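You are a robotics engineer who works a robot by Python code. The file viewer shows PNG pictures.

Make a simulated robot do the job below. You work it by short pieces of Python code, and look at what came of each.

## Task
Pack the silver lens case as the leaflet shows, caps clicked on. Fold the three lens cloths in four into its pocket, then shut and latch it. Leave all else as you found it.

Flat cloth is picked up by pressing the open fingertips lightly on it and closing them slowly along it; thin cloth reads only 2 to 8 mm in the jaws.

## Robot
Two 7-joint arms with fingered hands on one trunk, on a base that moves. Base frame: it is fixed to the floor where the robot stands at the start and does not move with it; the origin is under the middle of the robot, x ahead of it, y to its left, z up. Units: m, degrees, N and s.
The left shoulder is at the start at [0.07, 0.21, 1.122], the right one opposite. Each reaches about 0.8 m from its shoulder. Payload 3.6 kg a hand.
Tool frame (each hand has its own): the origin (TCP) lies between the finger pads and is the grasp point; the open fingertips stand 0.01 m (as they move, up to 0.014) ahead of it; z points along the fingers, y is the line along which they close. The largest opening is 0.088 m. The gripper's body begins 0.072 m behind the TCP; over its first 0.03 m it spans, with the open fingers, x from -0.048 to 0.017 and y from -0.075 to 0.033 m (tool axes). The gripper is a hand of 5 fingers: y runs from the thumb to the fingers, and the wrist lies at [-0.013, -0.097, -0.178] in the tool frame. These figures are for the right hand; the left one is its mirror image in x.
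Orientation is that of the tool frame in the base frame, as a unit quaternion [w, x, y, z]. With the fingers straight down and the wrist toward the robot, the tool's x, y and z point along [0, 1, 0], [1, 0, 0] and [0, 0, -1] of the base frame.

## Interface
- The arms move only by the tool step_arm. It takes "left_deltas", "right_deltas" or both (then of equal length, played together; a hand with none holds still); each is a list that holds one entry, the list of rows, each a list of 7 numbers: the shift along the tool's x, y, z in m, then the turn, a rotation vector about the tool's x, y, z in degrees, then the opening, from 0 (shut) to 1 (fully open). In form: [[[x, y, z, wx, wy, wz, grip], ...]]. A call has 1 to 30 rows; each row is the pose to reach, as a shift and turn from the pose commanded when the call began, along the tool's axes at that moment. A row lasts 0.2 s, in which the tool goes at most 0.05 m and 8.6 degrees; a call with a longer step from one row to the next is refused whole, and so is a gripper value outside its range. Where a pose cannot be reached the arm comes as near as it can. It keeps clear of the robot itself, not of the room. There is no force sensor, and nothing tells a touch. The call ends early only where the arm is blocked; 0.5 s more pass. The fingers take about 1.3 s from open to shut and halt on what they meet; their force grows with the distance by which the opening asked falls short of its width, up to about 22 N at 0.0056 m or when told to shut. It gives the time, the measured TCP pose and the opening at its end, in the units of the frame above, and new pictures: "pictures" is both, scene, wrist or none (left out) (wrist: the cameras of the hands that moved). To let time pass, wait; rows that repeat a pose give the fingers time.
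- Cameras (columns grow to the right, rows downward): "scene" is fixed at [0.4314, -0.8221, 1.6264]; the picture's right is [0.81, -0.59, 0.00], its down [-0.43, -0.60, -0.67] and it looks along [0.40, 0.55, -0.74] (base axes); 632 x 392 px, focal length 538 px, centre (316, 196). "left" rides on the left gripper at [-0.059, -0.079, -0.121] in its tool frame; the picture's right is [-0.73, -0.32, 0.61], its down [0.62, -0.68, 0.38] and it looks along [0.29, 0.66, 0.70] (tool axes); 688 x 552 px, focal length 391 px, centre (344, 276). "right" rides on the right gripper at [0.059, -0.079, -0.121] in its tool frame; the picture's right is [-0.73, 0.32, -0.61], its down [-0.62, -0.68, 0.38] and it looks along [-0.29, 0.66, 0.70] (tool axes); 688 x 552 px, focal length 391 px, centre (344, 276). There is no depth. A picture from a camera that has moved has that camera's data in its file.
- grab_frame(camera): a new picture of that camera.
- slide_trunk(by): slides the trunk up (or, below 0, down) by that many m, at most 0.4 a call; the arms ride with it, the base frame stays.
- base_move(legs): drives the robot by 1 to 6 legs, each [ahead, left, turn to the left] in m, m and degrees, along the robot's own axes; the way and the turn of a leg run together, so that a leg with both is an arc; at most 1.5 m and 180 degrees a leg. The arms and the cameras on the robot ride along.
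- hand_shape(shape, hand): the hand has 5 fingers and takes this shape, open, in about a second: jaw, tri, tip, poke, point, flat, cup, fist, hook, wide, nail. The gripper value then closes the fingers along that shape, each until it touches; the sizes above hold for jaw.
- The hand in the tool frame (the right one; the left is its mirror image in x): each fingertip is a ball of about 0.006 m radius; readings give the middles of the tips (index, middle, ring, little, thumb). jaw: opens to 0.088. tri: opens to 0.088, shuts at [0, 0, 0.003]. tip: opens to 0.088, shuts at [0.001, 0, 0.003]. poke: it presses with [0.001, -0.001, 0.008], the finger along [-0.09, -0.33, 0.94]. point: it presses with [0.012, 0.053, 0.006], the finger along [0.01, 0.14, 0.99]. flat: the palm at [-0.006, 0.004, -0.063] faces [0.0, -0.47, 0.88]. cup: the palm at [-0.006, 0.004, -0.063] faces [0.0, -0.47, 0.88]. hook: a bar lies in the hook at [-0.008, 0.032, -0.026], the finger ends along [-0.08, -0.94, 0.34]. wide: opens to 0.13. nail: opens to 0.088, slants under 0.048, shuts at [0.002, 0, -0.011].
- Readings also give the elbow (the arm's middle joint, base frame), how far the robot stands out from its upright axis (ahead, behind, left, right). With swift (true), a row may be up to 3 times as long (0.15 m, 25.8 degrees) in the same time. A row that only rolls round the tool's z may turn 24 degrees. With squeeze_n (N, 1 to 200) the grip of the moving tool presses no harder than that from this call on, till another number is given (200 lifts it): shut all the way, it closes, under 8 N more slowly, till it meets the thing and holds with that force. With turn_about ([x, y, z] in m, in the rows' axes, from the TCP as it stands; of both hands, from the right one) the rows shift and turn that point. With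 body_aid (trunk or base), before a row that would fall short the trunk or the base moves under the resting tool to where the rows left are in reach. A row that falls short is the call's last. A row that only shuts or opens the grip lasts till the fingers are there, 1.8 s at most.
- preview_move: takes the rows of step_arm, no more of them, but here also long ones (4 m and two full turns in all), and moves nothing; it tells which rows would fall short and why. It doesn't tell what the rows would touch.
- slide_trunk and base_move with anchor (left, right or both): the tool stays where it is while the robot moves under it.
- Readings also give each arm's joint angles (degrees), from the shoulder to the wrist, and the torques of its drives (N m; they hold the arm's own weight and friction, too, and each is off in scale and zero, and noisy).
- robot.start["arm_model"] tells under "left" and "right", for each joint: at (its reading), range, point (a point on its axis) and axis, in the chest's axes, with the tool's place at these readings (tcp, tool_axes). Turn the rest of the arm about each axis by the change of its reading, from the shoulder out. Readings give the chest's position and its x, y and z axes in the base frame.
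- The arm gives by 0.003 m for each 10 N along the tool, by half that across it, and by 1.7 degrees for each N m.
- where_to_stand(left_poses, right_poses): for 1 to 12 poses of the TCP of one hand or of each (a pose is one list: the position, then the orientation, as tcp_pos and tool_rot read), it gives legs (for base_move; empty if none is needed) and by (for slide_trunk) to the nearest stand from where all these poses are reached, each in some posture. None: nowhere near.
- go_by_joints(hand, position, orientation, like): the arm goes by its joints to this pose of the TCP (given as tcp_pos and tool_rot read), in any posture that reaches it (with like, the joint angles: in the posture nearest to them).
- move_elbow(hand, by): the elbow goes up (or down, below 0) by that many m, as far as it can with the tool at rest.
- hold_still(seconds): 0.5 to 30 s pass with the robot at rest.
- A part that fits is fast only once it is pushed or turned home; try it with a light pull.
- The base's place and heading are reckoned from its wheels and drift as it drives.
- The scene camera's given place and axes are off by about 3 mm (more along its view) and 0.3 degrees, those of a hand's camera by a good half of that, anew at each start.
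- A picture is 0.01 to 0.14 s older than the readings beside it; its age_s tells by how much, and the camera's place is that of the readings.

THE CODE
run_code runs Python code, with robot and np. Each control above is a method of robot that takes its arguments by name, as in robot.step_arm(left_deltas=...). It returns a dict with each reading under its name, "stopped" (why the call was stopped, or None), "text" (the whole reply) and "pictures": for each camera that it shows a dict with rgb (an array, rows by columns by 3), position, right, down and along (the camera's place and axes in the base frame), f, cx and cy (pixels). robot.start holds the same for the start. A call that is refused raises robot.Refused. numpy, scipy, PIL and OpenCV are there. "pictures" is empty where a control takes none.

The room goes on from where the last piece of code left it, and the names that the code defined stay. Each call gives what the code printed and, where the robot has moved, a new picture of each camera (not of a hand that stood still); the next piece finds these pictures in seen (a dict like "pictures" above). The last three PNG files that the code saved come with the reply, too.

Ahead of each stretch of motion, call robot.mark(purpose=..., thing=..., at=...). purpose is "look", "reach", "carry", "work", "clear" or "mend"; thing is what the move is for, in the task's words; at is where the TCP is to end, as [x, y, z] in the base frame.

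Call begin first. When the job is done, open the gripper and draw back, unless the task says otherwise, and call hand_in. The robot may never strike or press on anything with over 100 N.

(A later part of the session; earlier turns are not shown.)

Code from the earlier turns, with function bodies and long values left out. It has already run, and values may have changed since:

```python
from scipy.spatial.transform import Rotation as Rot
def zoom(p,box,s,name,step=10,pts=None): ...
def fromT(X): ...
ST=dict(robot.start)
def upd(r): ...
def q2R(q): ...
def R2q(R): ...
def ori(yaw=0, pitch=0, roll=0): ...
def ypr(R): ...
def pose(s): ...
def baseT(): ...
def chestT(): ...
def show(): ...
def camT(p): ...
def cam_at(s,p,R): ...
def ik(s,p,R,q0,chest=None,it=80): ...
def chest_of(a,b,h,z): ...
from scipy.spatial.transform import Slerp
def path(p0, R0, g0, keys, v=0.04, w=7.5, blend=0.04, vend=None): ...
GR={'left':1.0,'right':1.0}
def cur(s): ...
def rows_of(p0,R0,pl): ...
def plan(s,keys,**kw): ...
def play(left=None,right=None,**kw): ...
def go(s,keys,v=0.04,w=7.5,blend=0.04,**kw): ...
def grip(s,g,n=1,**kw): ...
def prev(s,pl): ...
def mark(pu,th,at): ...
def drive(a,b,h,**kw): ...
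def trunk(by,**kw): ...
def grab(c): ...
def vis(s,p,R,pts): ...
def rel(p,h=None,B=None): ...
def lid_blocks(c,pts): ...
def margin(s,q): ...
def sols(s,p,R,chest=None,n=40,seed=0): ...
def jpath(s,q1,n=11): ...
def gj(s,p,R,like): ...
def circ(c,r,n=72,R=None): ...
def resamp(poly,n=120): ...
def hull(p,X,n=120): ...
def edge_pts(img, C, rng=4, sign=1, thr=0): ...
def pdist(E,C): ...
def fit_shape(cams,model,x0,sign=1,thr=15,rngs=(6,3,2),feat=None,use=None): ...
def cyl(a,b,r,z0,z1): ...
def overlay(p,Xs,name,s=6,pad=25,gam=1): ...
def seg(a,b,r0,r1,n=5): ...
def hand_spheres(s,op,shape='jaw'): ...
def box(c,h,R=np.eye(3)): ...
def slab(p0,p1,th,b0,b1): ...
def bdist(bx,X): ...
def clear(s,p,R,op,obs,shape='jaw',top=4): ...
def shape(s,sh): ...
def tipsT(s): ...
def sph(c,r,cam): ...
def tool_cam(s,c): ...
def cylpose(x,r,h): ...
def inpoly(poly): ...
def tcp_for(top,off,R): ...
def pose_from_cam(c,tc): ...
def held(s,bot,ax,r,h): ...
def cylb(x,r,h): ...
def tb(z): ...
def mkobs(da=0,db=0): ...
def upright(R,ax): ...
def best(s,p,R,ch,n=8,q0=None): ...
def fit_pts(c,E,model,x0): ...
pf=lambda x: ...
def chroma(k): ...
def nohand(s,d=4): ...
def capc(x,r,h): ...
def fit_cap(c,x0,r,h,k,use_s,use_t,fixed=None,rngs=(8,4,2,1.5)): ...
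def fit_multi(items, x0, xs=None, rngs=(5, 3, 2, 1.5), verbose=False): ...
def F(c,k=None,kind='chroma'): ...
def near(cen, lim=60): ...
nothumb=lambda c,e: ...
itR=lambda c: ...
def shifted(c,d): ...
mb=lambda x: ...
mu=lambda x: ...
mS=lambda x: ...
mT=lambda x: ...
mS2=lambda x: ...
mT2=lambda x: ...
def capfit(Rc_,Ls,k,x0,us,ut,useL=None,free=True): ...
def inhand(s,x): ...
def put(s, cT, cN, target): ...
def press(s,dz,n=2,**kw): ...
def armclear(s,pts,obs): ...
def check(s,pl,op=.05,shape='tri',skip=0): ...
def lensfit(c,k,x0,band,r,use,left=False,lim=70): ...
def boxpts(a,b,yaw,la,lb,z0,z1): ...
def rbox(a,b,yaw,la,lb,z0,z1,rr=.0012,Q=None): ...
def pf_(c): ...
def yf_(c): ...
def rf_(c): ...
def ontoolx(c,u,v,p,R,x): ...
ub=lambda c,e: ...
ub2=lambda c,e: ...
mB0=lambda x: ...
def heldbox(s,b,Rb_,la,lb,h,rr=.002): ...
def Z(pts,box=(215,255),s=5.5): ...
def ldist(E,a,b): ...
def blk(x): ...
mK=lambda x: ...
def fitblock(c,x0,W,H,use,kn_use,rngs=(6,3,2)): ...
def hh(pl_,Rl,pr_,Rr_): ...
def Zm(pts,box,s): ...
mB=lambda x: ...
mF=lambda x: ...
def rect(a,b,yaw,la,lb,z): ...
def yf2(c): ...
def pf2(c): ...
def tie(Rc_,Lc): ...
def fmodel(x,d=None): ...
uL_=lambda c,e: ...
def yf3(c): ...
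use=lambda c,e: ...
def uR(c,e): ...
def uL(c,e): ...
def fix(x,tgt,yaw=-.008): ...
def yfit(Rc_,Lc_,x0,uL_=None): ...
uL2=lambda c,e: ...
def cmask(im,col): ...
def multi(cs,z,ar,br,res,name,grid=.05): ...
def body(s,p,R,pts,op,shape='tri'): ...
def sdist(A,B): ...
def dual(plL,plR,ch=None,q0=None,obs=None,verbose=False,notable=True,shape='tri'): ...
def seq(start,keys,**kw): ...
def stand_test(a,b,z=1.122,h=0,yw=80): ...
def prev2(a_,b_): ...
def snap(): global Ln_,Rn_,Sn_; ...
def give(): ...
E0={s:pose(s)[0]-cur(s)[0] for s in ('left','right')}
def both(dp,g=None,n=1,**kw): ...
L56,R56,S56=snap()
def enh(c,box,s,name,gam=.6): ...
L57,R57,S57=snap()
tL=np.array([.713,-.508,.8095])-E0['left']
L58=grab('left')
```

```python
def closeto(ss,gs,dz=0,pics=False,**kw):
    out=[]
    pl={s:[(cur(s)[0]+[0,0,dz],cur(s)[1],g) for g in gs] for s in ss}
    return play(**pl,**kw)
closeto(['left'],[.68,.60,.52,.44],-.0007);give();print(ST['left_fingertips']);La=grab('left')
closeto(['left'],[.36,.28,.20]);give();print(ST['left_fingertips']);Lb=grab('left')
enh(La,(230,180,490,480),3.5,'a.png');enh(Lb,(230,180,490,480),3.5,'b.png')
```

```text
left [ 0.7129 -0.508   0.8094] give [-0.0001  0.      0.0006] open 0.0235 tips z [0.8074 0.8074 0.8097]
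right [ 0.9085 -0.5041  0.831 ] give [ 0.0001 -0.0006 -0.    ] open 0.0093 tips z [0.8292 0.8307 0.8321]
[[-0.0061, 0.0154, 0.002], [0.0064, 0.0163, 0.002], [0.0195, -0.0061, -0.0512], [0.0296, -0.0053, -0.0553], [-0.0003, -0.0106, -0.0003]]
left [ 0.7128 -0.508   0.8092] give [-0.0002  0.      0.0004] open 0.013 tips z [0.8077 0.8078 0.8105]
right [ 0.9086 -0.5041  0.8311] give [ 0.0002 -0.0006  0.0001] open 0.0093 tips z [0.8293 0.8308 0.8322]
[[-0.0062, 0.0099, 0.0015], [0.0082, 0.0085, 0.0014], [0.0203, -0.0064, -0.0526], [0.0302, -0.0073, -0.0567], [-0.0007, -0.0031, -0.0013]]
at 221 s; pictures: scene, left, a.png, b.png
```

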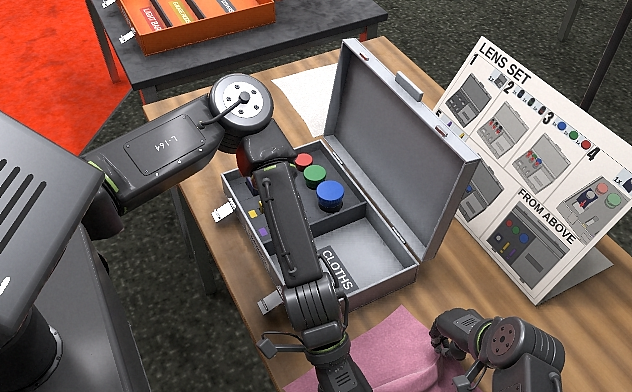

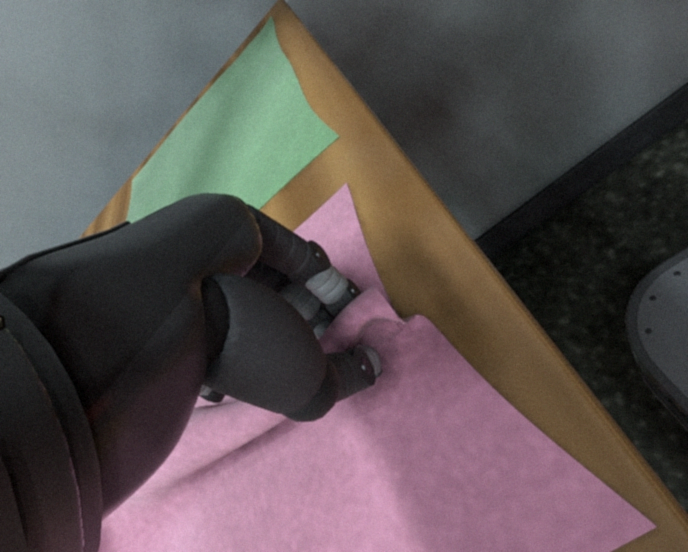

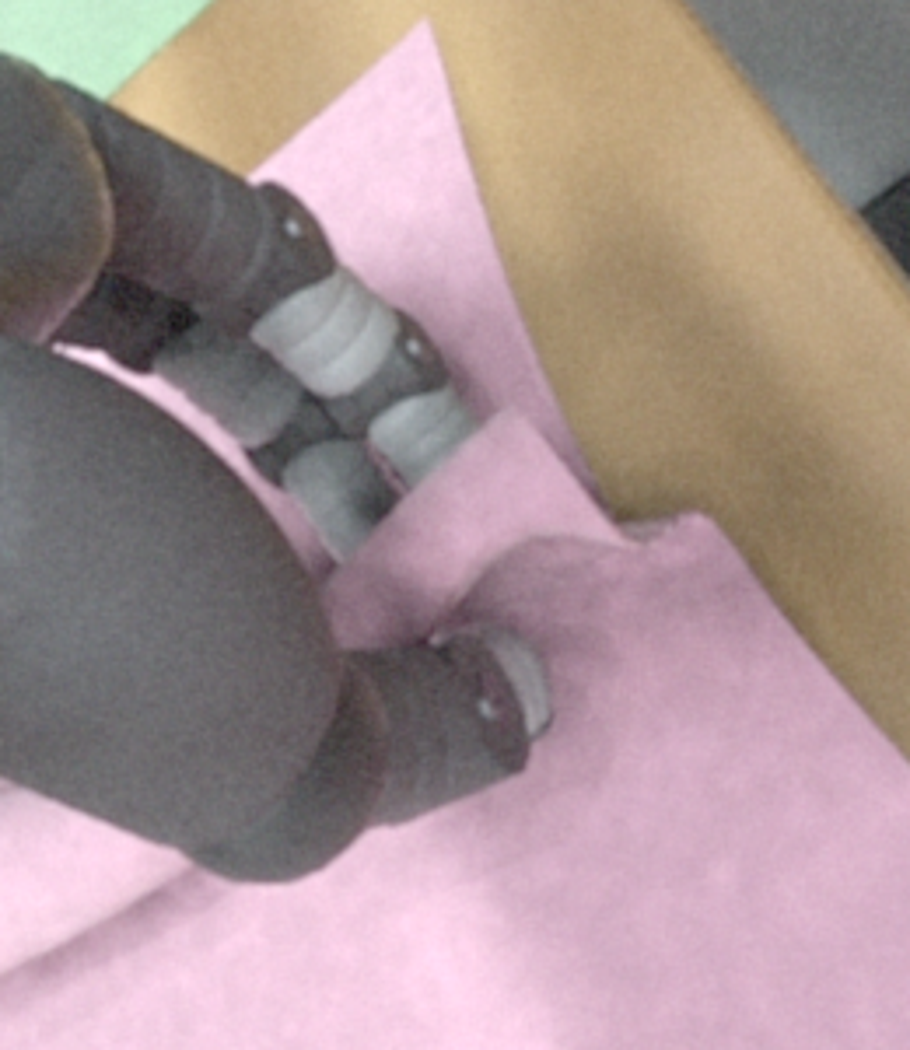

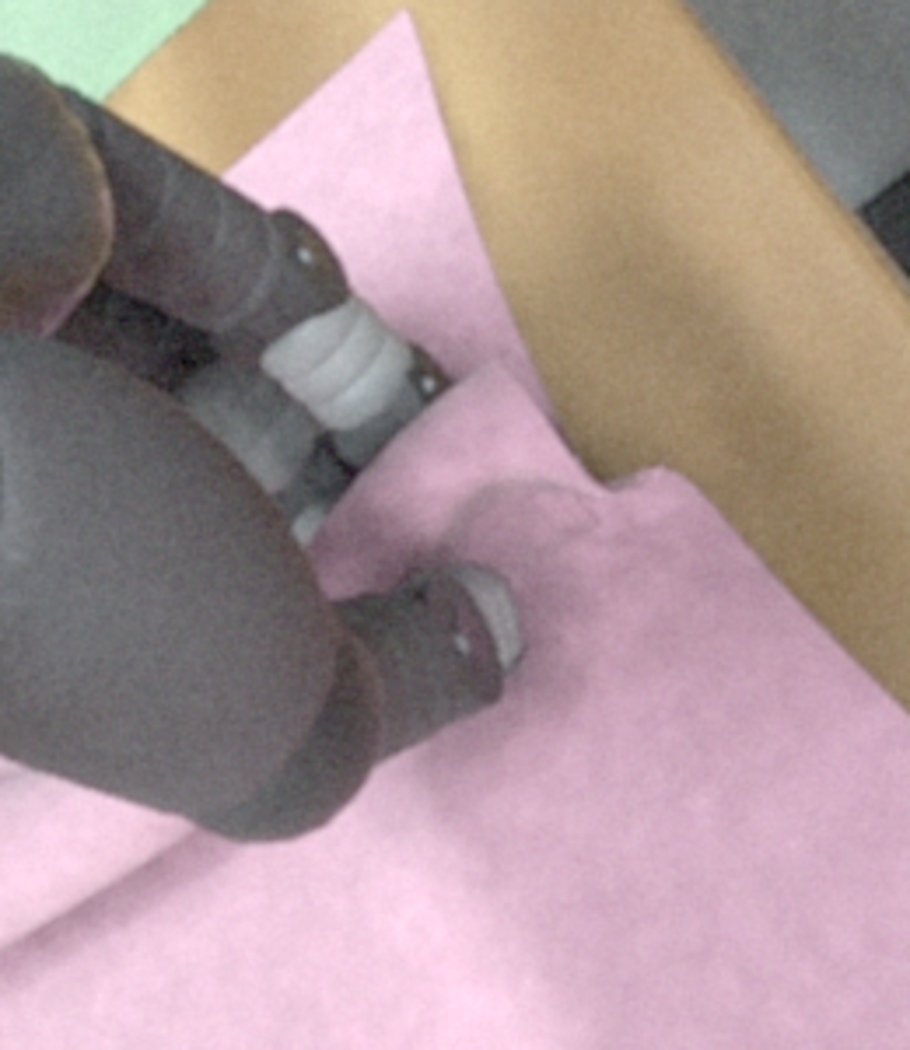

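```python
closeto(['left'],[.1,0]);print(ST['left_opening'],ST['left_fingertips'])
mark('work','pink lens cloth',[.909,-.504,.95])
pL,RL=cur('left');pR,RR=cur('right')
def lin2(tL,tR,n,RL=None,RR=None,ease=True,g=None):
    out={}
    for s,t,Rn in (('left',tL,RL),('right',tR,RR)):
        p,R=cur(s);Rn=R if Rn is None else Rn;sl=Slerp([0,1],Rot.from_matrix([R,Rn]))
        u=np.arange(1,n+1)/n
        if ease: u=.35*u+.65*(.5-.5*np.cos(np.pi*u))
        u=np.clip(u,0,1)
        out[s]=[(p+(np.array(t)-p)*k,sl(k).as_matrix(),GR[s] if g is None else GR[s]+(g-GR[s])*k) for k in u]
    return out
pl=lin2([.708,-.505,.935],[.909,-.505,.95],10);dual(pl['left'],pl['right'])
play(**pl);give()
L59,R59,S59=snap()
zoom(S59,(260,230,520,392),4,'a.png',0)
```

```text
0.0049 [[-0.0069, 0.007, 0.0029], [0.0076, 0.0066, 0.0023], [0.0212, -0.004, -0.0545], [0.0312, -0.0043, -0.059], [-0.0006, -0.0044, 0.0004]]
  {'l err': (-0.0001, 0), 'l marg': (17.9, 9), 'l hand': (0.088, 'caseF', 0), 'l arm': (0.1, 'caseF', 0), 'l chest': (0.124, 9), 'r err': (-0.0002, 2), 'r marg': (13.0, 9), 'r hand': (0.115, 'caseR', 0), 'r arm': (0.163, 'table', 0), 'r chest': (0.228, 0), 'hh': (0.09, 0), 'aa': (0.139, 9)}
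  end q [ 110.   27. -112.  126.   91.  -33.   11.] [ 0.71 -0.13  1.21] [ 81.  32. -76.  84. 105. -68. -40.] [ 0.71 -0.81  1.09]
left [ 0.7081 -0.504   0.9349] give [-0.001   0.0008  0.0002] open 0.0038 tips z [0.932  0.9325 0.9342]
right [ 0.9095 -0.5044  0.9496] give [ 0.0003 -0.001   0.0001] open 0.0093 tips z [0.9478 0.9493 0.9507]
at 226 s; pictures: scene, right, left, a.png
```

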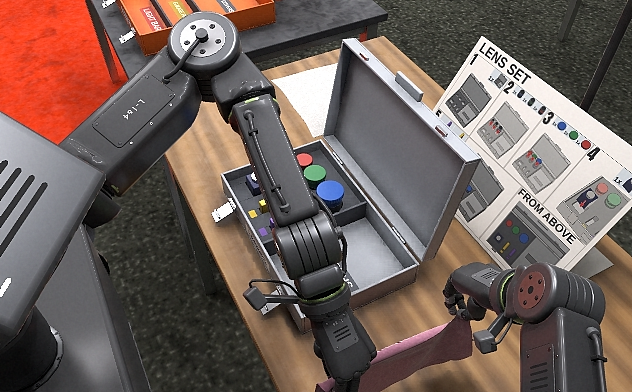

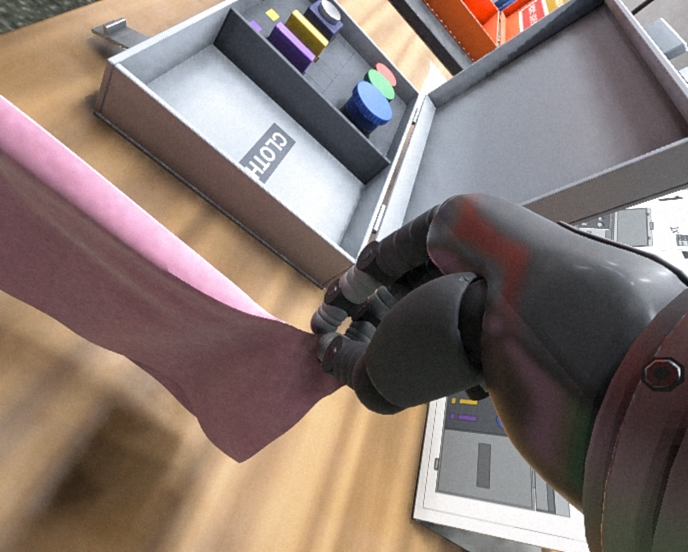

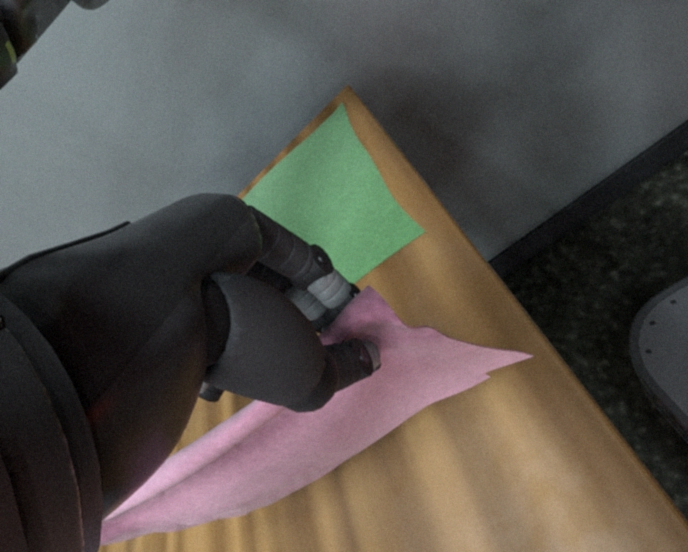

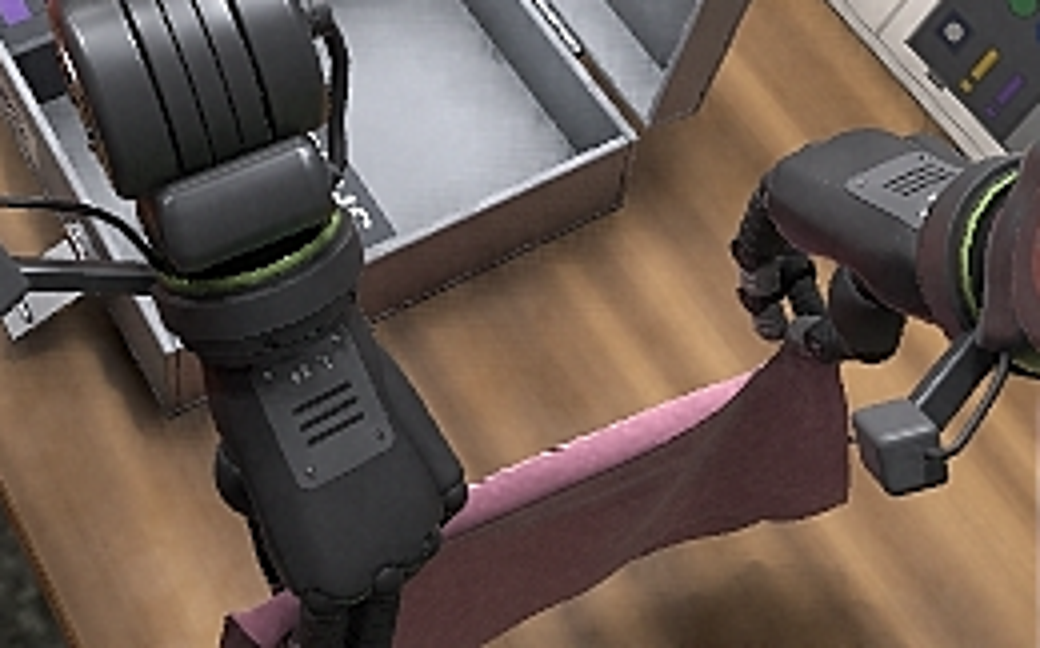

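```python
def sync(kL,kR,ts,n):
    # both hands through keys at shared fractions ts; smooth spline; eased
    from scipy.interpolate import PchipInterpolator as PC
    out={};u=np.arange(1,n+1)/n;u=np.clip(.5*u+.5*(.5-.5*np.cos(np.pi*u)),0,1)
    for s,ks in (('left',kL),('right',kR)):
        if ks is None: continue
        p,R=cur(s);P=[p];Rs=[R];G=[GR[s]]
        for k in ks:
            P.append(np.array(k[0],float));Rs.append(k[1] if k[1] is not None else Rs[-1]);G.append(k[2] if k[2] is not None else G[-1])
        T=np.r_[0,ts];f=PC(T,np.array(P));sl=Slerp(T,Rot.from_matrix(np.array(Rs)))
        out[s]=[(f(k),sl(k).as_matrix(),float(np.interp(k,T,G))) for k in u]
        Q=[(p,R)]+[(a,b) for a,b,_ in out[s]]
        print(s,'max step',max(np.linalg.norm(Q[i+1][0]-Q[i][0]) for i in range(n)).round(3),max(np.degrees(Rot.from_matrix(Q[i][1].T@Q[i+1][1]).magnitude()) for i in range(n)).round(1))
    return out
kL=[([.708,-.405,.935],None,0),([.708,-.44,.905],ori(-88,-3),0),([.708,-.495,.855],ori(-88,-10),0),([.708,-.538,.824],ori(-88,-15),0)]
kR=[([.909,-.405,.95],None,0),([.909,-.44,.92],ori(87,6),0),([.909,-.50,.865],ori(87,16),0),([.909,-.555,.822],ori(87,25),0)]
pl=sync(kL,kR,[.3,.5,.76,1],22);dual(pl['left'],pl['right']);t=prev2(pl['left'],pl['right'])
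```

```text
left max step 0.018 1.6
right max step 0.018 2.2
  {'l err': (-0.0002, 19), 'l marg': (9.8, 6), 'l hand': (0.084, 'caseF', 8), 'l arm': (0.156, 'caseF', 15), 'l chest': (0.124, 0), 'r err': (-0.0002, 5), 'r marg': (13.6, 0), 'r hand': (0.04, 'lidR', 6), 'r arm': (0.092, 'table', 21), 'r chest': (0.216, 6), 'hh': (0.09, 9), 'aa': (0.14, 21)}
  end q [ 101.    7. -119.  111.   82.  -39.   19.] [ 0.74 -0.24  1.16] [ 53.  39. -63.  74. 123. -59. -78.] [ 0.65 -0.84  0.98]
every row is in reach
left fingertips at the last pose, as now bent (base frame): [[0.617, -0.639, 0.819], [0.629, -0.639, 0.82], [0.644, -0.646, 0.878], [0.654, -0.647, 0.882], [0.624, -0.629, 0.824]]
right fingertips at the last pose, as now bent (base frame): [[0.815, -0.669, 0.823], [0.83, -0.674, 0.824], [0.837, -0.709, 0.87], [0.845, -0.714, 0.873], [0.82, -0.68, 0.822]]
at 226 s; pictures: scene
```

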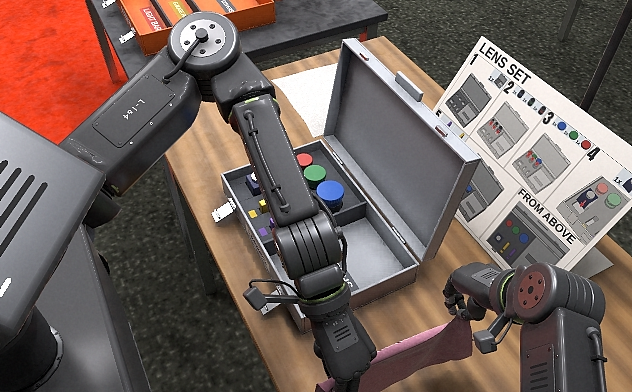

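```python
kR=[([.909,-.41,.95],None,0),([.909,-.445,.92],ori(87,4),0),([.909,-.50,.865],ori(87,11),0),([.909,-.555,.822],ori(87,18),0)]
kL[0]=([.708,-.41,.935],None,0)
pl=sync(kL,kR,[.3,.5,.76,1],20)
mark('work','pink lens cloth',[.909,-.555,.822])
play(**pl);give()
L60,R60,S60=snap()
multi([L60,R60,S60],.805,(.63,1.0),(-.66,-.34),.0007,'c.png')
```

```text
left max step 0.019 1.7
right max step 0.019 1.7
left [ 0.7087 -0.5387  0.8236] give [-0.0004 -0.0009 -0.0001] open 0.0038 tips z [0.819  0.8184 0.8238]
right [ 0.9097 -0.5539  0.8215] give [ 0.0005 -0.0004  0.    ] open 0.0093 tips z [0.8218 0.8231 0.8224]
at 231 s; pictures: scene, right, left, c.png
```

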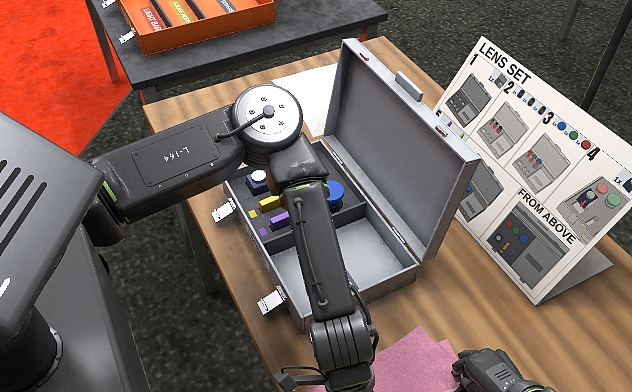

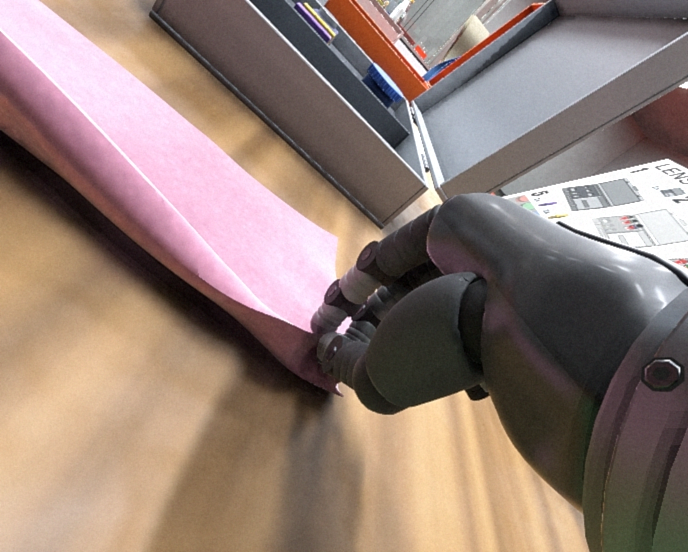

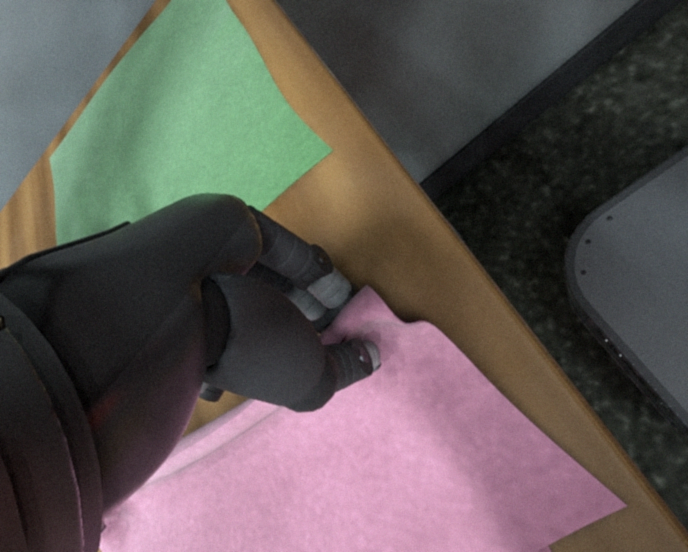

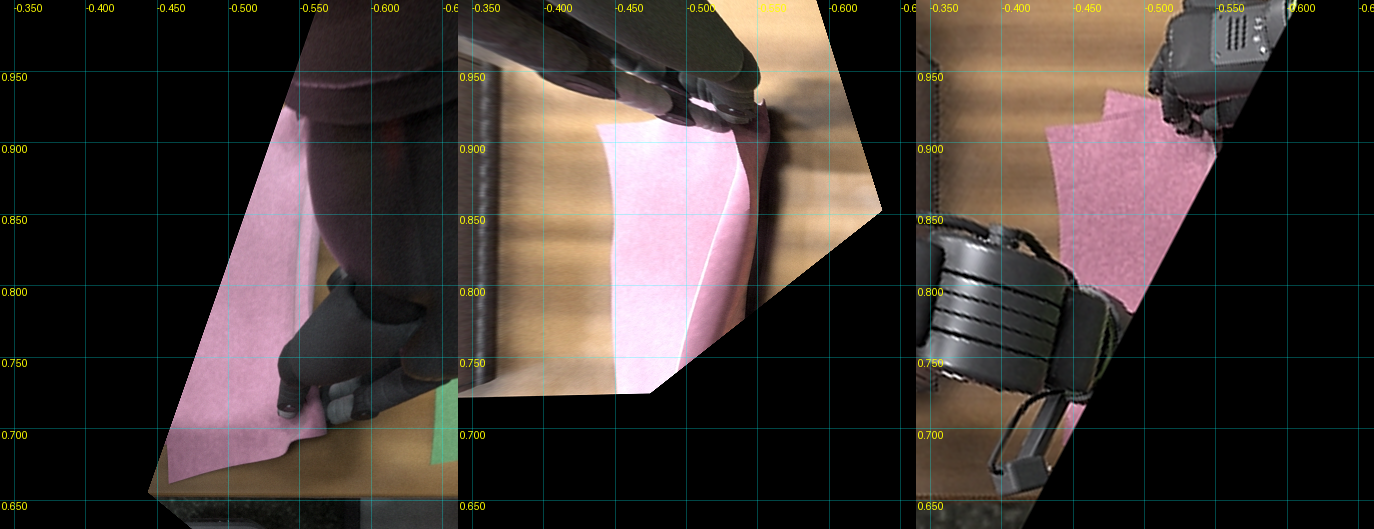

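```python
mark('clear','pink lens cloth',[.90,-.56,.90])
closeto(['left','right'],[.45])
pl=sync([([.708,-.545,.85],None,.5),([.70,-.52,.90],ori(-85,0),.6)],[([.909,-.565,.85],None,.5),([.90,-.56,.90],ori(85,0),.6)],[.45,1],6)
play(**pl);show()
L61,R61,S61=snap()
multi([L61,R61,S61],.805,(.63,1.0),(-.66,-.34),.0007,'c.png')
```

```text
left max step 0.02 5.8
right max step 0.018 6.9
left [ 0.7009 -0.5196  0.8996] ypr [-85.1  -0.1   0.1] open 0.0525 tri q [100.9, 25.1, -109.5, 126.9, 73.5, -37.4, 24.8] elb [ 0.723 -0.144  1.168]
right [ 0.9002 -0.5582  0.9   ] ypr [85.   0.  -0.1] open 0.0525 tri q [75.1, 40.5, -75.9, 89.1, 102.7, -65.4, -43.0] elb [ 0.681 -0.847  1.065]
base [ 0.3665 -0.4613  0.05  ] chest z 1.1224 t 234.0 stopped None
at 234 s; pictures: scene, right, left, c.png
```

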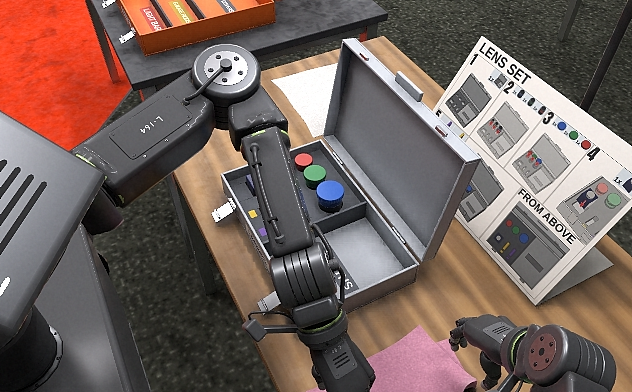

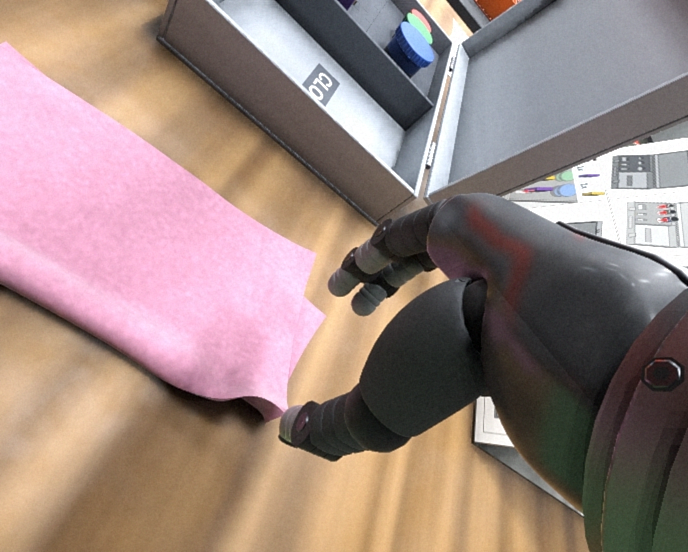

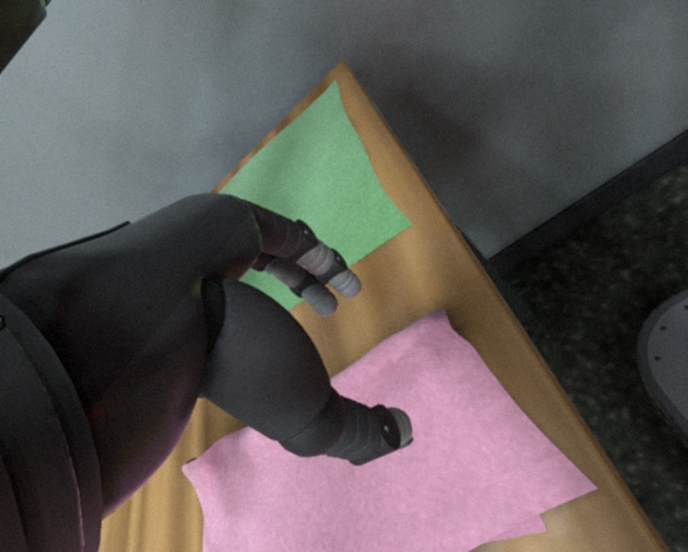

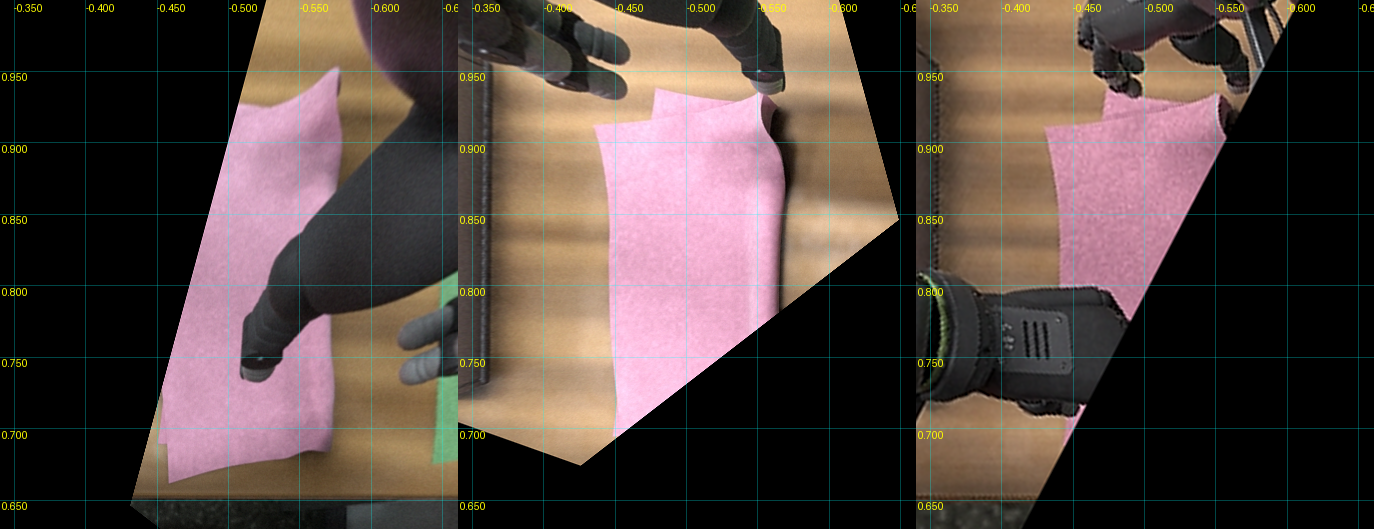

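```python
def tipoff(g,which='thumb'):
    h=.0065+g*.044
    return np.array([0,-h,.003-.002*g]) if which=='thumb' else np.array([-.002,h,.0033])
Rt=ori(80,12);g=.25
tp=np.array([.899,-.449,.8072])
tR=tp-Rt@tipoff(g)-np.array([.0004,-.0003,-.0003])
mark('mend','pink lens cloth',tR)
pl=plan('right',[(tR+[0,-.01,.035],Rt,g),(tR+[0,0,.006],Rt,g)],v=.03,blend=.015)+[(tR+[0,0,.002],Rt,g),(tR+[0,0,-.001],Rt,g)]
dual([(cur('left')[0],cur('left')[1],.6)],pl)
play(right=pl);give()
R62=grab('right');enh(R62,(150,200,450,500),3.3,'a.png',gam=1.3)
```

```text
{'l err': (-0.0, 0), 'l marg': (17.7, 0), 'l hand': (0.136, 'caseF', 0), 'l arm': (0.185, 'caseF', 0), 'l chest': (0.113, 0), 'r err': (-0.0002, 6), 'r marg': (17.5, 0), 'r hand': (0.037, 'caseR', 6), 'r arm': (0.116, 'table', 8), 'r chest': (0.212, 8), 'hh': (0.043, 4), 'aa': (0.066, 8)}
  end q [ 101.   25. -109.  126.   74.  -37.   24.] [ 0.72 -0.14  1.17] [ 63.  27. -78.  81.  96. -44. -41.] [ 0.7  -0.78  1.  ]
left [ 0.7007 -0.5193  0.8996] give [-0.0004  0.0004 -0.0001] open 0.0525 tips z [0.8953 0.8963 0.8975]
right [ 0.902  -0.43    0.8144] give [0.0004 0.0008 0.0023] open 0.0212 tips z [0.8138 0.8143 0.8082]
at 236 s; pictures: scene, right, a.png
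```

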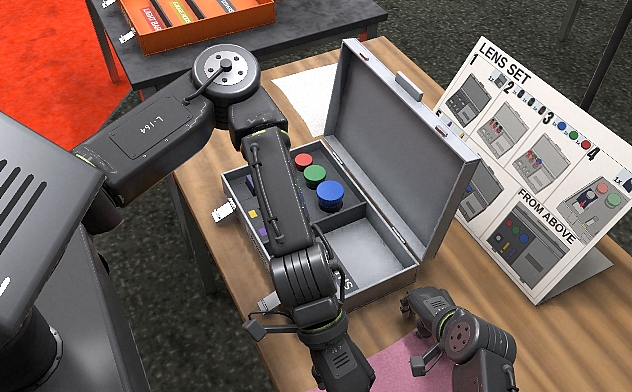

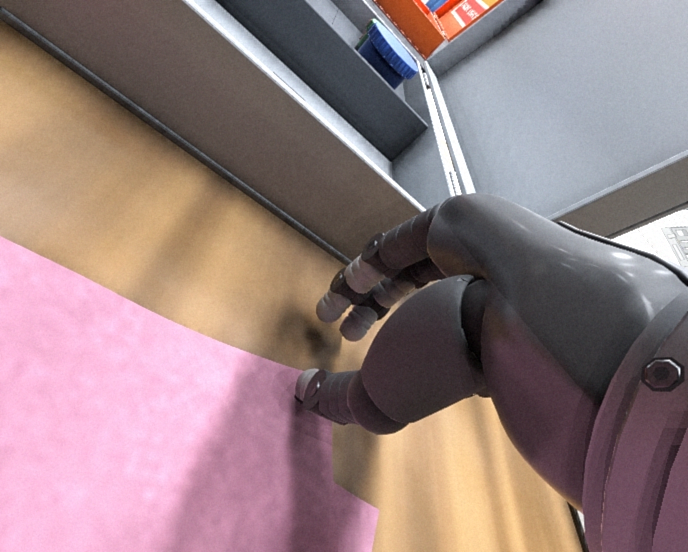

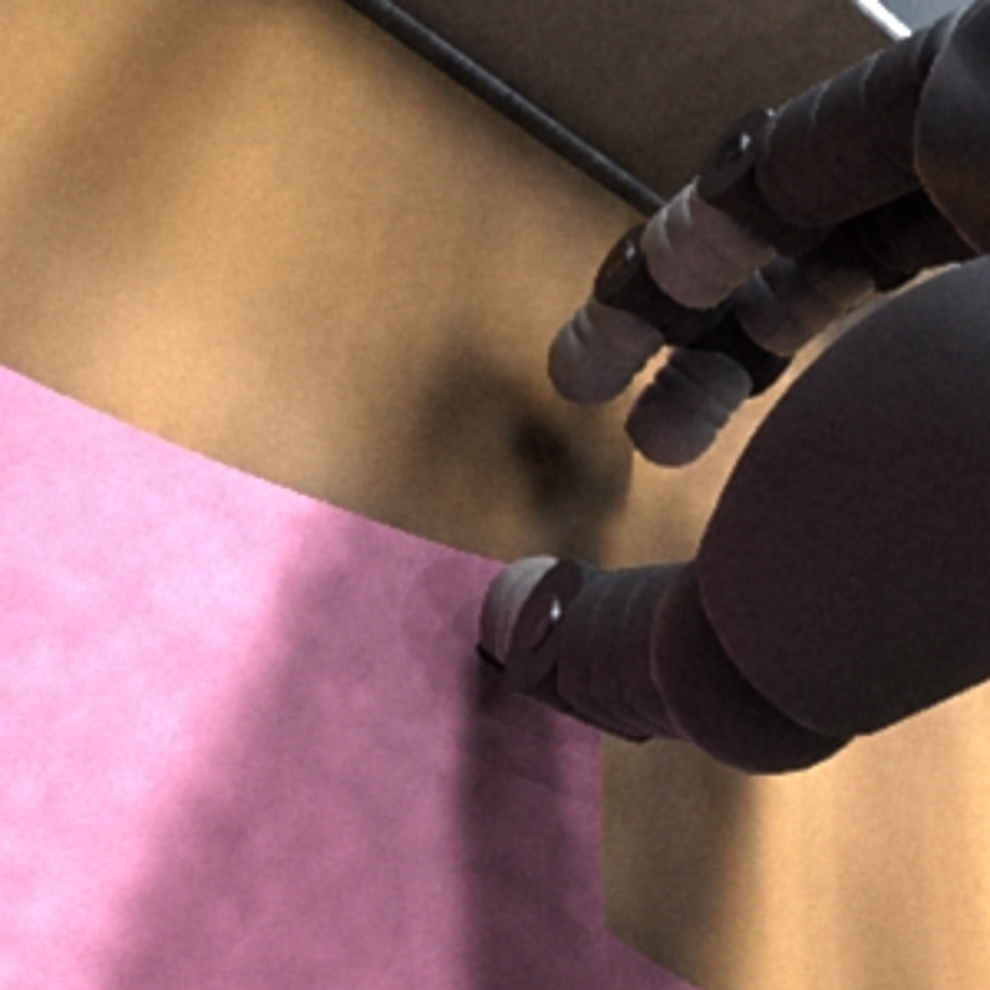

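```python
pc,Rc=cur('right')
go('right',[(pc+[.024,-.028,.001],None,None)],v=.007);give()
L63,R63,S63=snap()
multi([L63,R63,S63],.803,(.63,1.0),(-.66,-.34),.0007,'c.png')
```

```text
left [ 0.7008 -0.5192  0.8995] give [-0.0004  0.0006 -0.0002] open 0.0525 tips z [0.8952 0.8962 0.8974]
right [ 0.9259 -0.4579  0.8146] give [0.0002 0.0009 0.0015] open 0.0217 tips z [0.814  0.8144 0.8075]
at 238 s; pictures: scene, right, c.png
```

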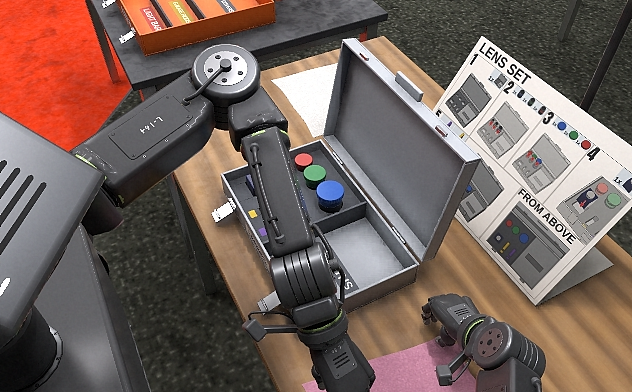

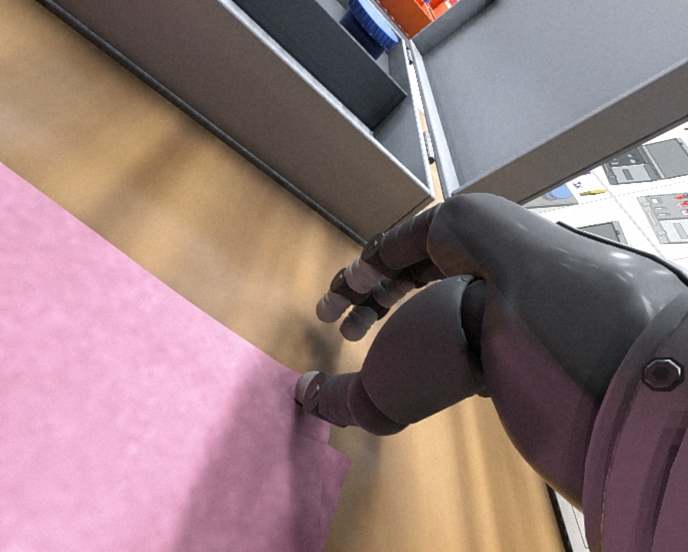

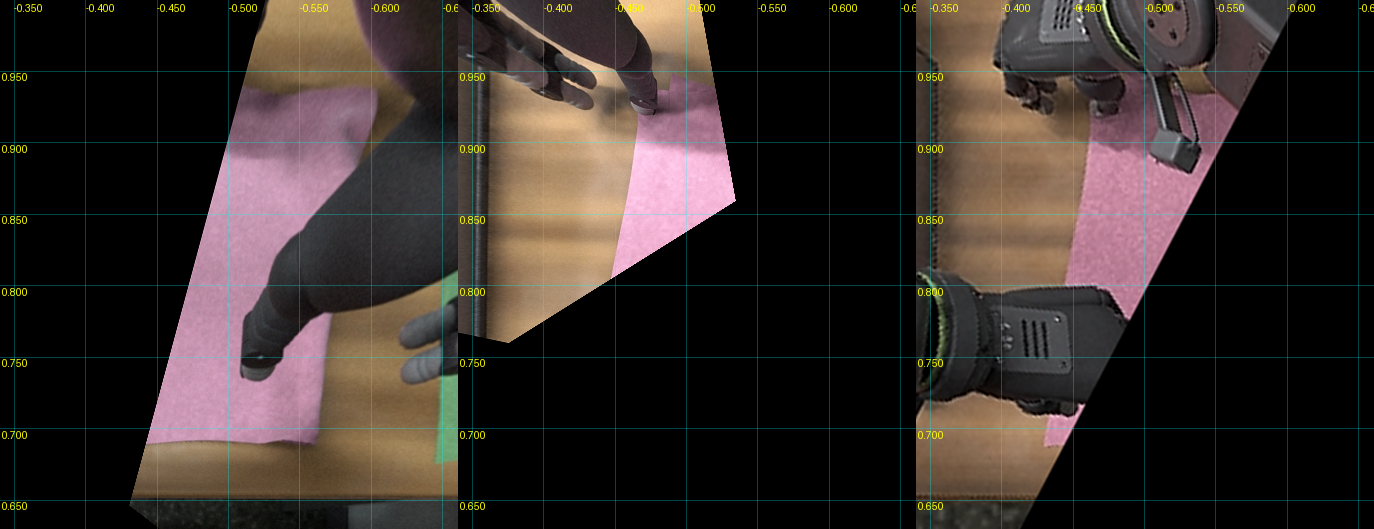

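```python
pc,Rc=cur('right')
go('right',[(pc+[.012,-.013,.0005],None,None)],v=.006)
pc,Rc=cur('right')
mark('clear','pink lens cloth',[.90,-.55,.90])
go('right',[(pc+[0,0,.025],None,.3),([.885,-.56,.90],ori(65,0),.7)],v=.035,blend=.015)
L64,R64,S64=snap()
multi([L64,R64,S64],.803,(.63,1.0),(-.66,-.34),.0007,'c.png')
```

```text
at 241 s; pictures: scene, right, c.png
```

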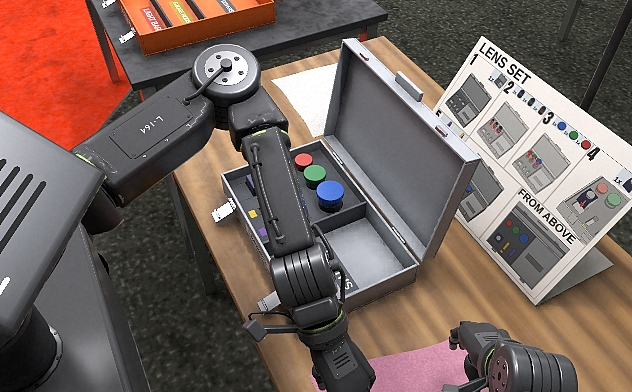

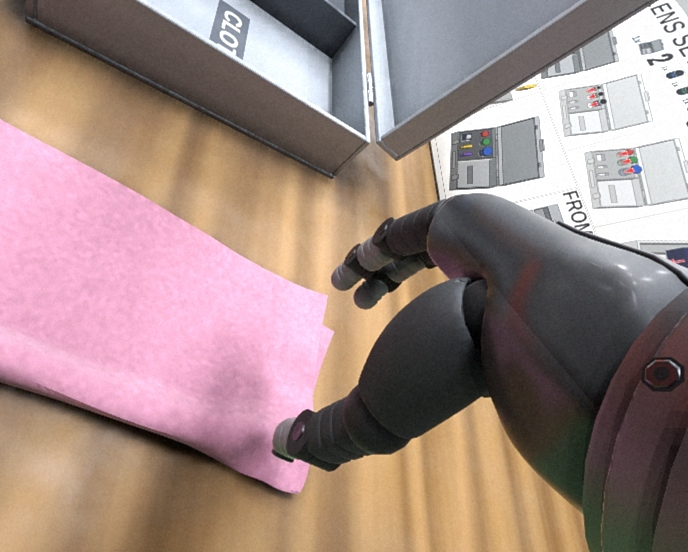

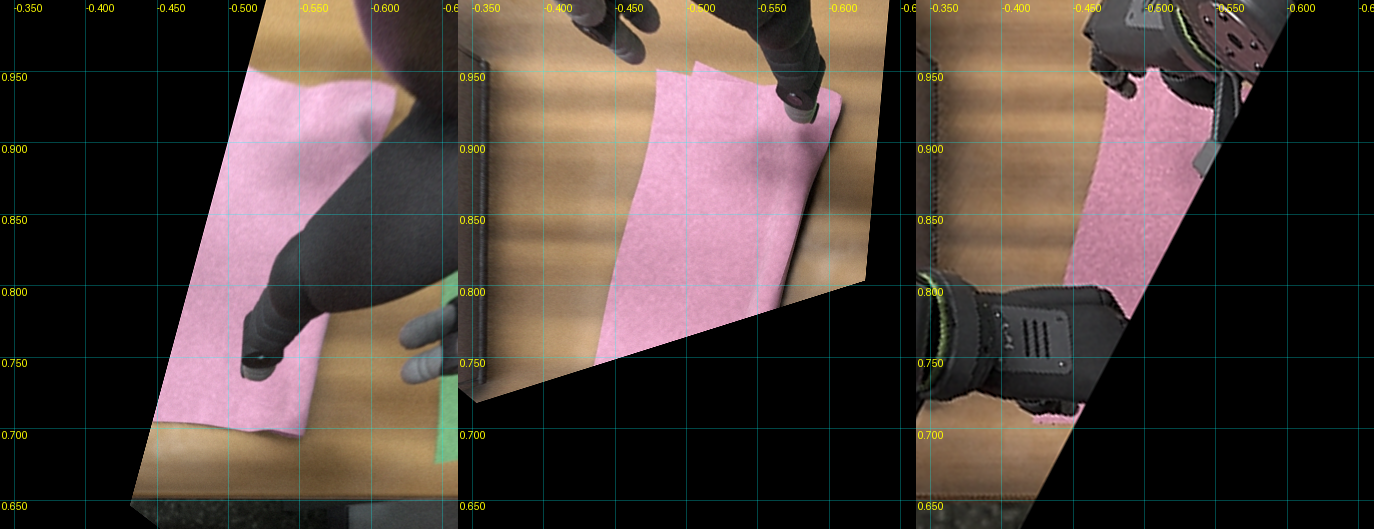

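```python
P2=np.array([.821,-.519])
a_=plan('left',[([.76,-.49,.90],ori(-45),.7),([P2[0],P2[1],.87],ori(-12.5),.8),([P2[0],P2[1],.84],ori(-12.5),.8)],v=.04,w=7.5,blend=.02)
b_=plan('right',[([.88,-.68,.91],ori(70),.7),([.895,-.765,.90],ori(72),.7)],v=.04)
print(len(a_),len(b_));q=dual(a_,b_);t=prev2(a_,b_)
c_=seq(a_[-1],[([P2[0],P2[1],.81],None,0),([P2[0],P2[1],1.0],None,0),([.90,-.27,1.0],ori(0),0),([.905,-.27,.92],ori(0),0),([.80,-.27,.83],ori(0,25),0)])
q=dual(c_,b_[-1:],q0=q)
```

```text
12 7
  {'l err': (-0.0, 0), 'l marg': (4.5, 10), 'l hand': (0.112, 'caseF', 4), 'l arm': (0.141, 'caseF', 11), 'l chest': (0.114, 0), 'r err': (-0.0, 0), 'r marg': (12.5, 6), 'r hand': (0.169, 'wall', 6), 'r arm': (0.09, 'wall', 5), 'r chest': (0.253, 0), 'hh': (0.081, 0), 'aa': (0.142, 0)}
  end q [  87.   13. -107.  110.   43.  -76.   96.] [ 0.74 -0.2   1.1 ] [ 72.  64. -73.  84. 113. -69. -59.] [ 0.59 -0.93  1.08]
every row is in reach
left fingertips at the last pose, as now bent (base frame): [[0.766, -0.649, 0.836], [0.771, -0.636, 0.837], [0.741, -0.609, 0.886], [0.743, -0.599, 0.892], [0.708, -0.619, 0.838]]
right fingertips at the last pose, as now bent (base frame): [[0.786, -0.849, 0.895], [0.799, -0.855, 0.895], [0.793, -0.899, 0.945], [0.801, -0.905, 0.951], [0.76, -0.918, 0.896]]
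  {'l err': (-0.0001, 17), 'l marg': (1.0, 4), 'l hand': (0.006, 'caseF', 18), 'l arm': (0.086, 'caseF', 18), 'l chest': (0.125, 18), 'r err': (-0.0, 0), 'r marg': (12.5, 0), 'r hand': (0.169, 'wall', 0), 'r arm': (0.09, 'wall', 0), 'r chest': (0.282, 0), 'hh': (0.179, 1), 'aa': (0.219, 4)}
  end q [  74.   61. -118.  139.  -12.  -78.  106.] [0.6  0.01 1.06] [ 72.  64. -73.  84. 113. -69. -59.] [ 0.59 -0.93  1.08]
at 241 s; pictures: scene
```

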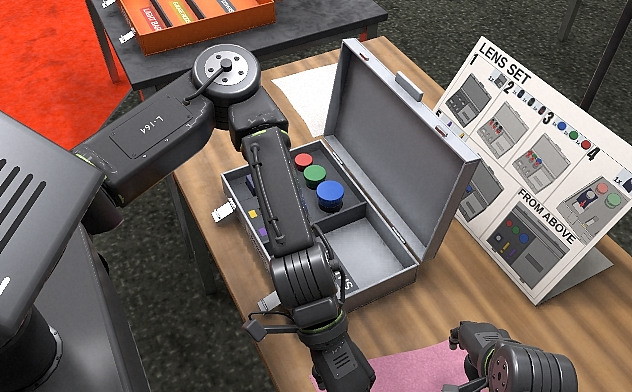

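```python
q=dual(a_,b_)
c_=seq(a_[-1],[([P2[0],P2[1],.81],None,0),([P2[0],P2[1],.92],ori(-18,10),0),([.83,-.49,.99],ori(-45,10),0),([.835,-.32,.99],ori(-90,0),0),([.835,-.325,.925],ori(-90,0),0),([.835,-.235,.83],ori(-90,25),0),([.835,-.225,.83],ori(-90,25),.4)])
q=dual(c_,b_[-1:],q0=q,verbose=True)
```

```text
{'l err': (-0.0, 0), 'l marg': (4.5, 10), 'l hand': (0.112, 'caseF', 4), 'l arm': (0.141, 'caseF', 11), 'l chest': (0.114, 0), 'r err': (-0.0, 0), 'r marg': (12.5, 6), 'r hand': (0.169, 'wall', 6), 'r arm': (0.09, 'wall', 5), 'r chest': (0.253, 0), 'hh': (0.081, 0), 'aa': (0.142, 0)}
  end q [  87.   13. -107.  110.   43.  -76.   96.] [ 0.74 -0.2   1.1 ] [ 72.  64. -73.  84. 113. -69. -59.] [ 0.59 -0.93  1.08]
0 [  85.   13. -108.  108.   40.  -74.   97.] [ 0.74 -0.21  1.09] [ 72.  64. -73.  84. 113. -69. -59.] [ 0.59 -0.93  1.08]
1 [  87.   14. -108.  112.   39.  -75.   97.] [ 0.74 -0.2   1.1 ] [ 72.  64. -73.  84. 113. -69. -59.] [ 0.59 -0.93  1.08]
2 [  91.   15. -105.  116.   39.  -77.   97.] [ 0.74 -0.19  1.12] [ 72.  64. -73.  84. 113. -69. -59.] [ 0.59 -0.93  1.08]
3 [  94.   18. -103.  120.   40.  -77.   95.] [ 0.74 -0.18  1.14] [ 72.  64. -73.  84. 113. -69. -59.] [ 0.59 -0.93  1.08]
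4 [  97.   22. -102.  122.   43.  -70.   88.] [ 0.73 -0.16  1.15] [ 72.  64. -73.  84. 113. -69. -59.] [ 0.59 -0.93  1.08]
5 [ 100.   26. -101.  122.   47.  -63.   78.] [ 0.72 -0.14  1.17] [ 72.  64. -73.  84. 113. -69. -59.] [ 0.59 -0.93  1.08]
6 [ 102.   31. -101.  122.   53.  -55.   67.] [ 0.71 -0.11  1.18] [ 72.  64. -73.  84. 113. -69. -59.] [ 0.59 -0.93  1.08]
7 [ 105.   35. -102.  122.   62.  -47.   54.] [ 0.7  -0.09  1.19] [ 72.  64. -73.  84. 113. -69. -59.] [ 0.59 -0.93  1.08]
8 [ 108.   40. -104.  120.   75.  -42.   36.] [ 0.68 -0.07  1.19] [ 72.  64. -73.  84. 113. -69. -59.] [ 0.59 -0.93  1.08]
9 [ 108.   44. -105.  118.   89.  -40.   15.] [ 0.67 -0.05  1.19] [ 72.  64. -73.  84. 113. -69. -59.] [ 0.59 -0.93  1.08]
10 [ 107.   48. -103.  115.  102.  -43.   -5.] [ 0.66 -0.04  1.18] [ 72.  64. -73.  84. 113. -69. -59.] [ 0.59 -0.93  1.08]
11 [ 105.   51. -101.  112.  112.  -49.  -22.] [ 0.65 -0.03  1.17] [ 72.  64. -73.  84. 113. -69. -59.] [ 0.59 -0.93  1.08]
12 [103.  52. -99. 108. 119. -56. -35.] [ 0.64 -0.02  1.17] [ 72.  64. -73.  84. 113. -69. -59.] [ 0.59 -0.93  1.08]
13 [101.  53. -98. 105. 122. -61. -45.] [ 0.64 -0.02  1.16] [ 72.  64. -73.  84. 113. -69. -59.] [ 0.59 -0.93  1.08]
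14 [  98.   53. -100.  105.  120.  -58.  -48.] [ 0.64 -0.02  1.15] [ 72.  64. -73.  84. 113. -69. -59.] [ 0.59 -0.93  1.08]
15 [  92.   56. -100.  104.  122.  -54.  -55.] [ 0.63 -0.01  1.12] [ 72.  64. -73.  84. 113. -69. -59.] [ 0.59 -0.93  1.08]
16 [ 84.  61. -97. 100. 130. -53. -70.] [0.61 0.01 1.1 ] [ 72.  64. -73.  84. 113. -69. -59.] [ 0.59 -0.93  1.08]
17 [ 75.  63. -94.  94. 141. -55. -86.] [0.6  0.01 1.08] [ 72.  64. -73.  84. 113. -69. -59.] [ 0.59 -0.93  1.08]
18 [ 69.  63. -91.  88. 149. -58. -96.] [0.59 0.01 1.06] [ 72.  64. -73.  84. 113. -69. -59.] [ 0.59 -0.93  1.08]
19 [  68.   64.  -91.   84.  151.  -61. -100.] [0.59 0.01 1.06] [ 72.  64. -73.  84. 113. -69. -59.] [ 0.59 -0.93  1.08]
  {'l err': (-0.0002, 11), 'l marg': (3.6, 3), 'l hand': (-0.01, 'div', 19), 'l arm': (0.07, 'caseL', 19), 'l chest': (0.157, 3), 'r err': (-0.0, 0), 'r marg': (12.5, 0), 'r hand': (0.169, 'wall', 0), 'r arm': (0.09, 'wall', 0), 'r chest': (0.282, 0), 'hh': (0.18, 0), 'aa': (0.221, 3)}
  end q [  68.   64.  -91.   84.  151.  -61. -100.] [0.59 0.01 1.06] [ 72.  64. -73.  84. 113. -69. -59.] [ 0.59 -0.93  1.08]
at 241 s; pictures: none, as the robot has not moved
```

```python
mark('reach','pink lens cloth',[P2[0],P2[1],.811])
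play(left=a_,right=b_);show()
E0={s:pose(s)[0]-cur(s)[0] for s in ('left','right')}
L65,R65,S65=snap()
multi([L65,R65,S65],.803,(.63,1.0),(-.66,-.34),.0007,'c.png')
```

```text
left [ 0.8215 -0.5187  0.8399] ypr [-12.5   0.   -0.2] open 0.0711 tri q [95.3, 11.1, -114.1, 111.0, 46.4, -69.6, 102.6] elb [ 0.743 -0.216  1.136]
right [ 0.8954 -0.7638  0.8998] ypr [71.9  0.3 -0.2] open 0.0626 tri q [72.4, 64.0, -72.8, 85.5, 112.8, -68.3, -57.7] elb [ 0.59  -0.933  1.08 ]
base [ 0.3665 -0.4613  0.05  ] chest z 1.1198 t 244.0 stopped None
at 244 s; pictures: scene, right, left, c.png
```

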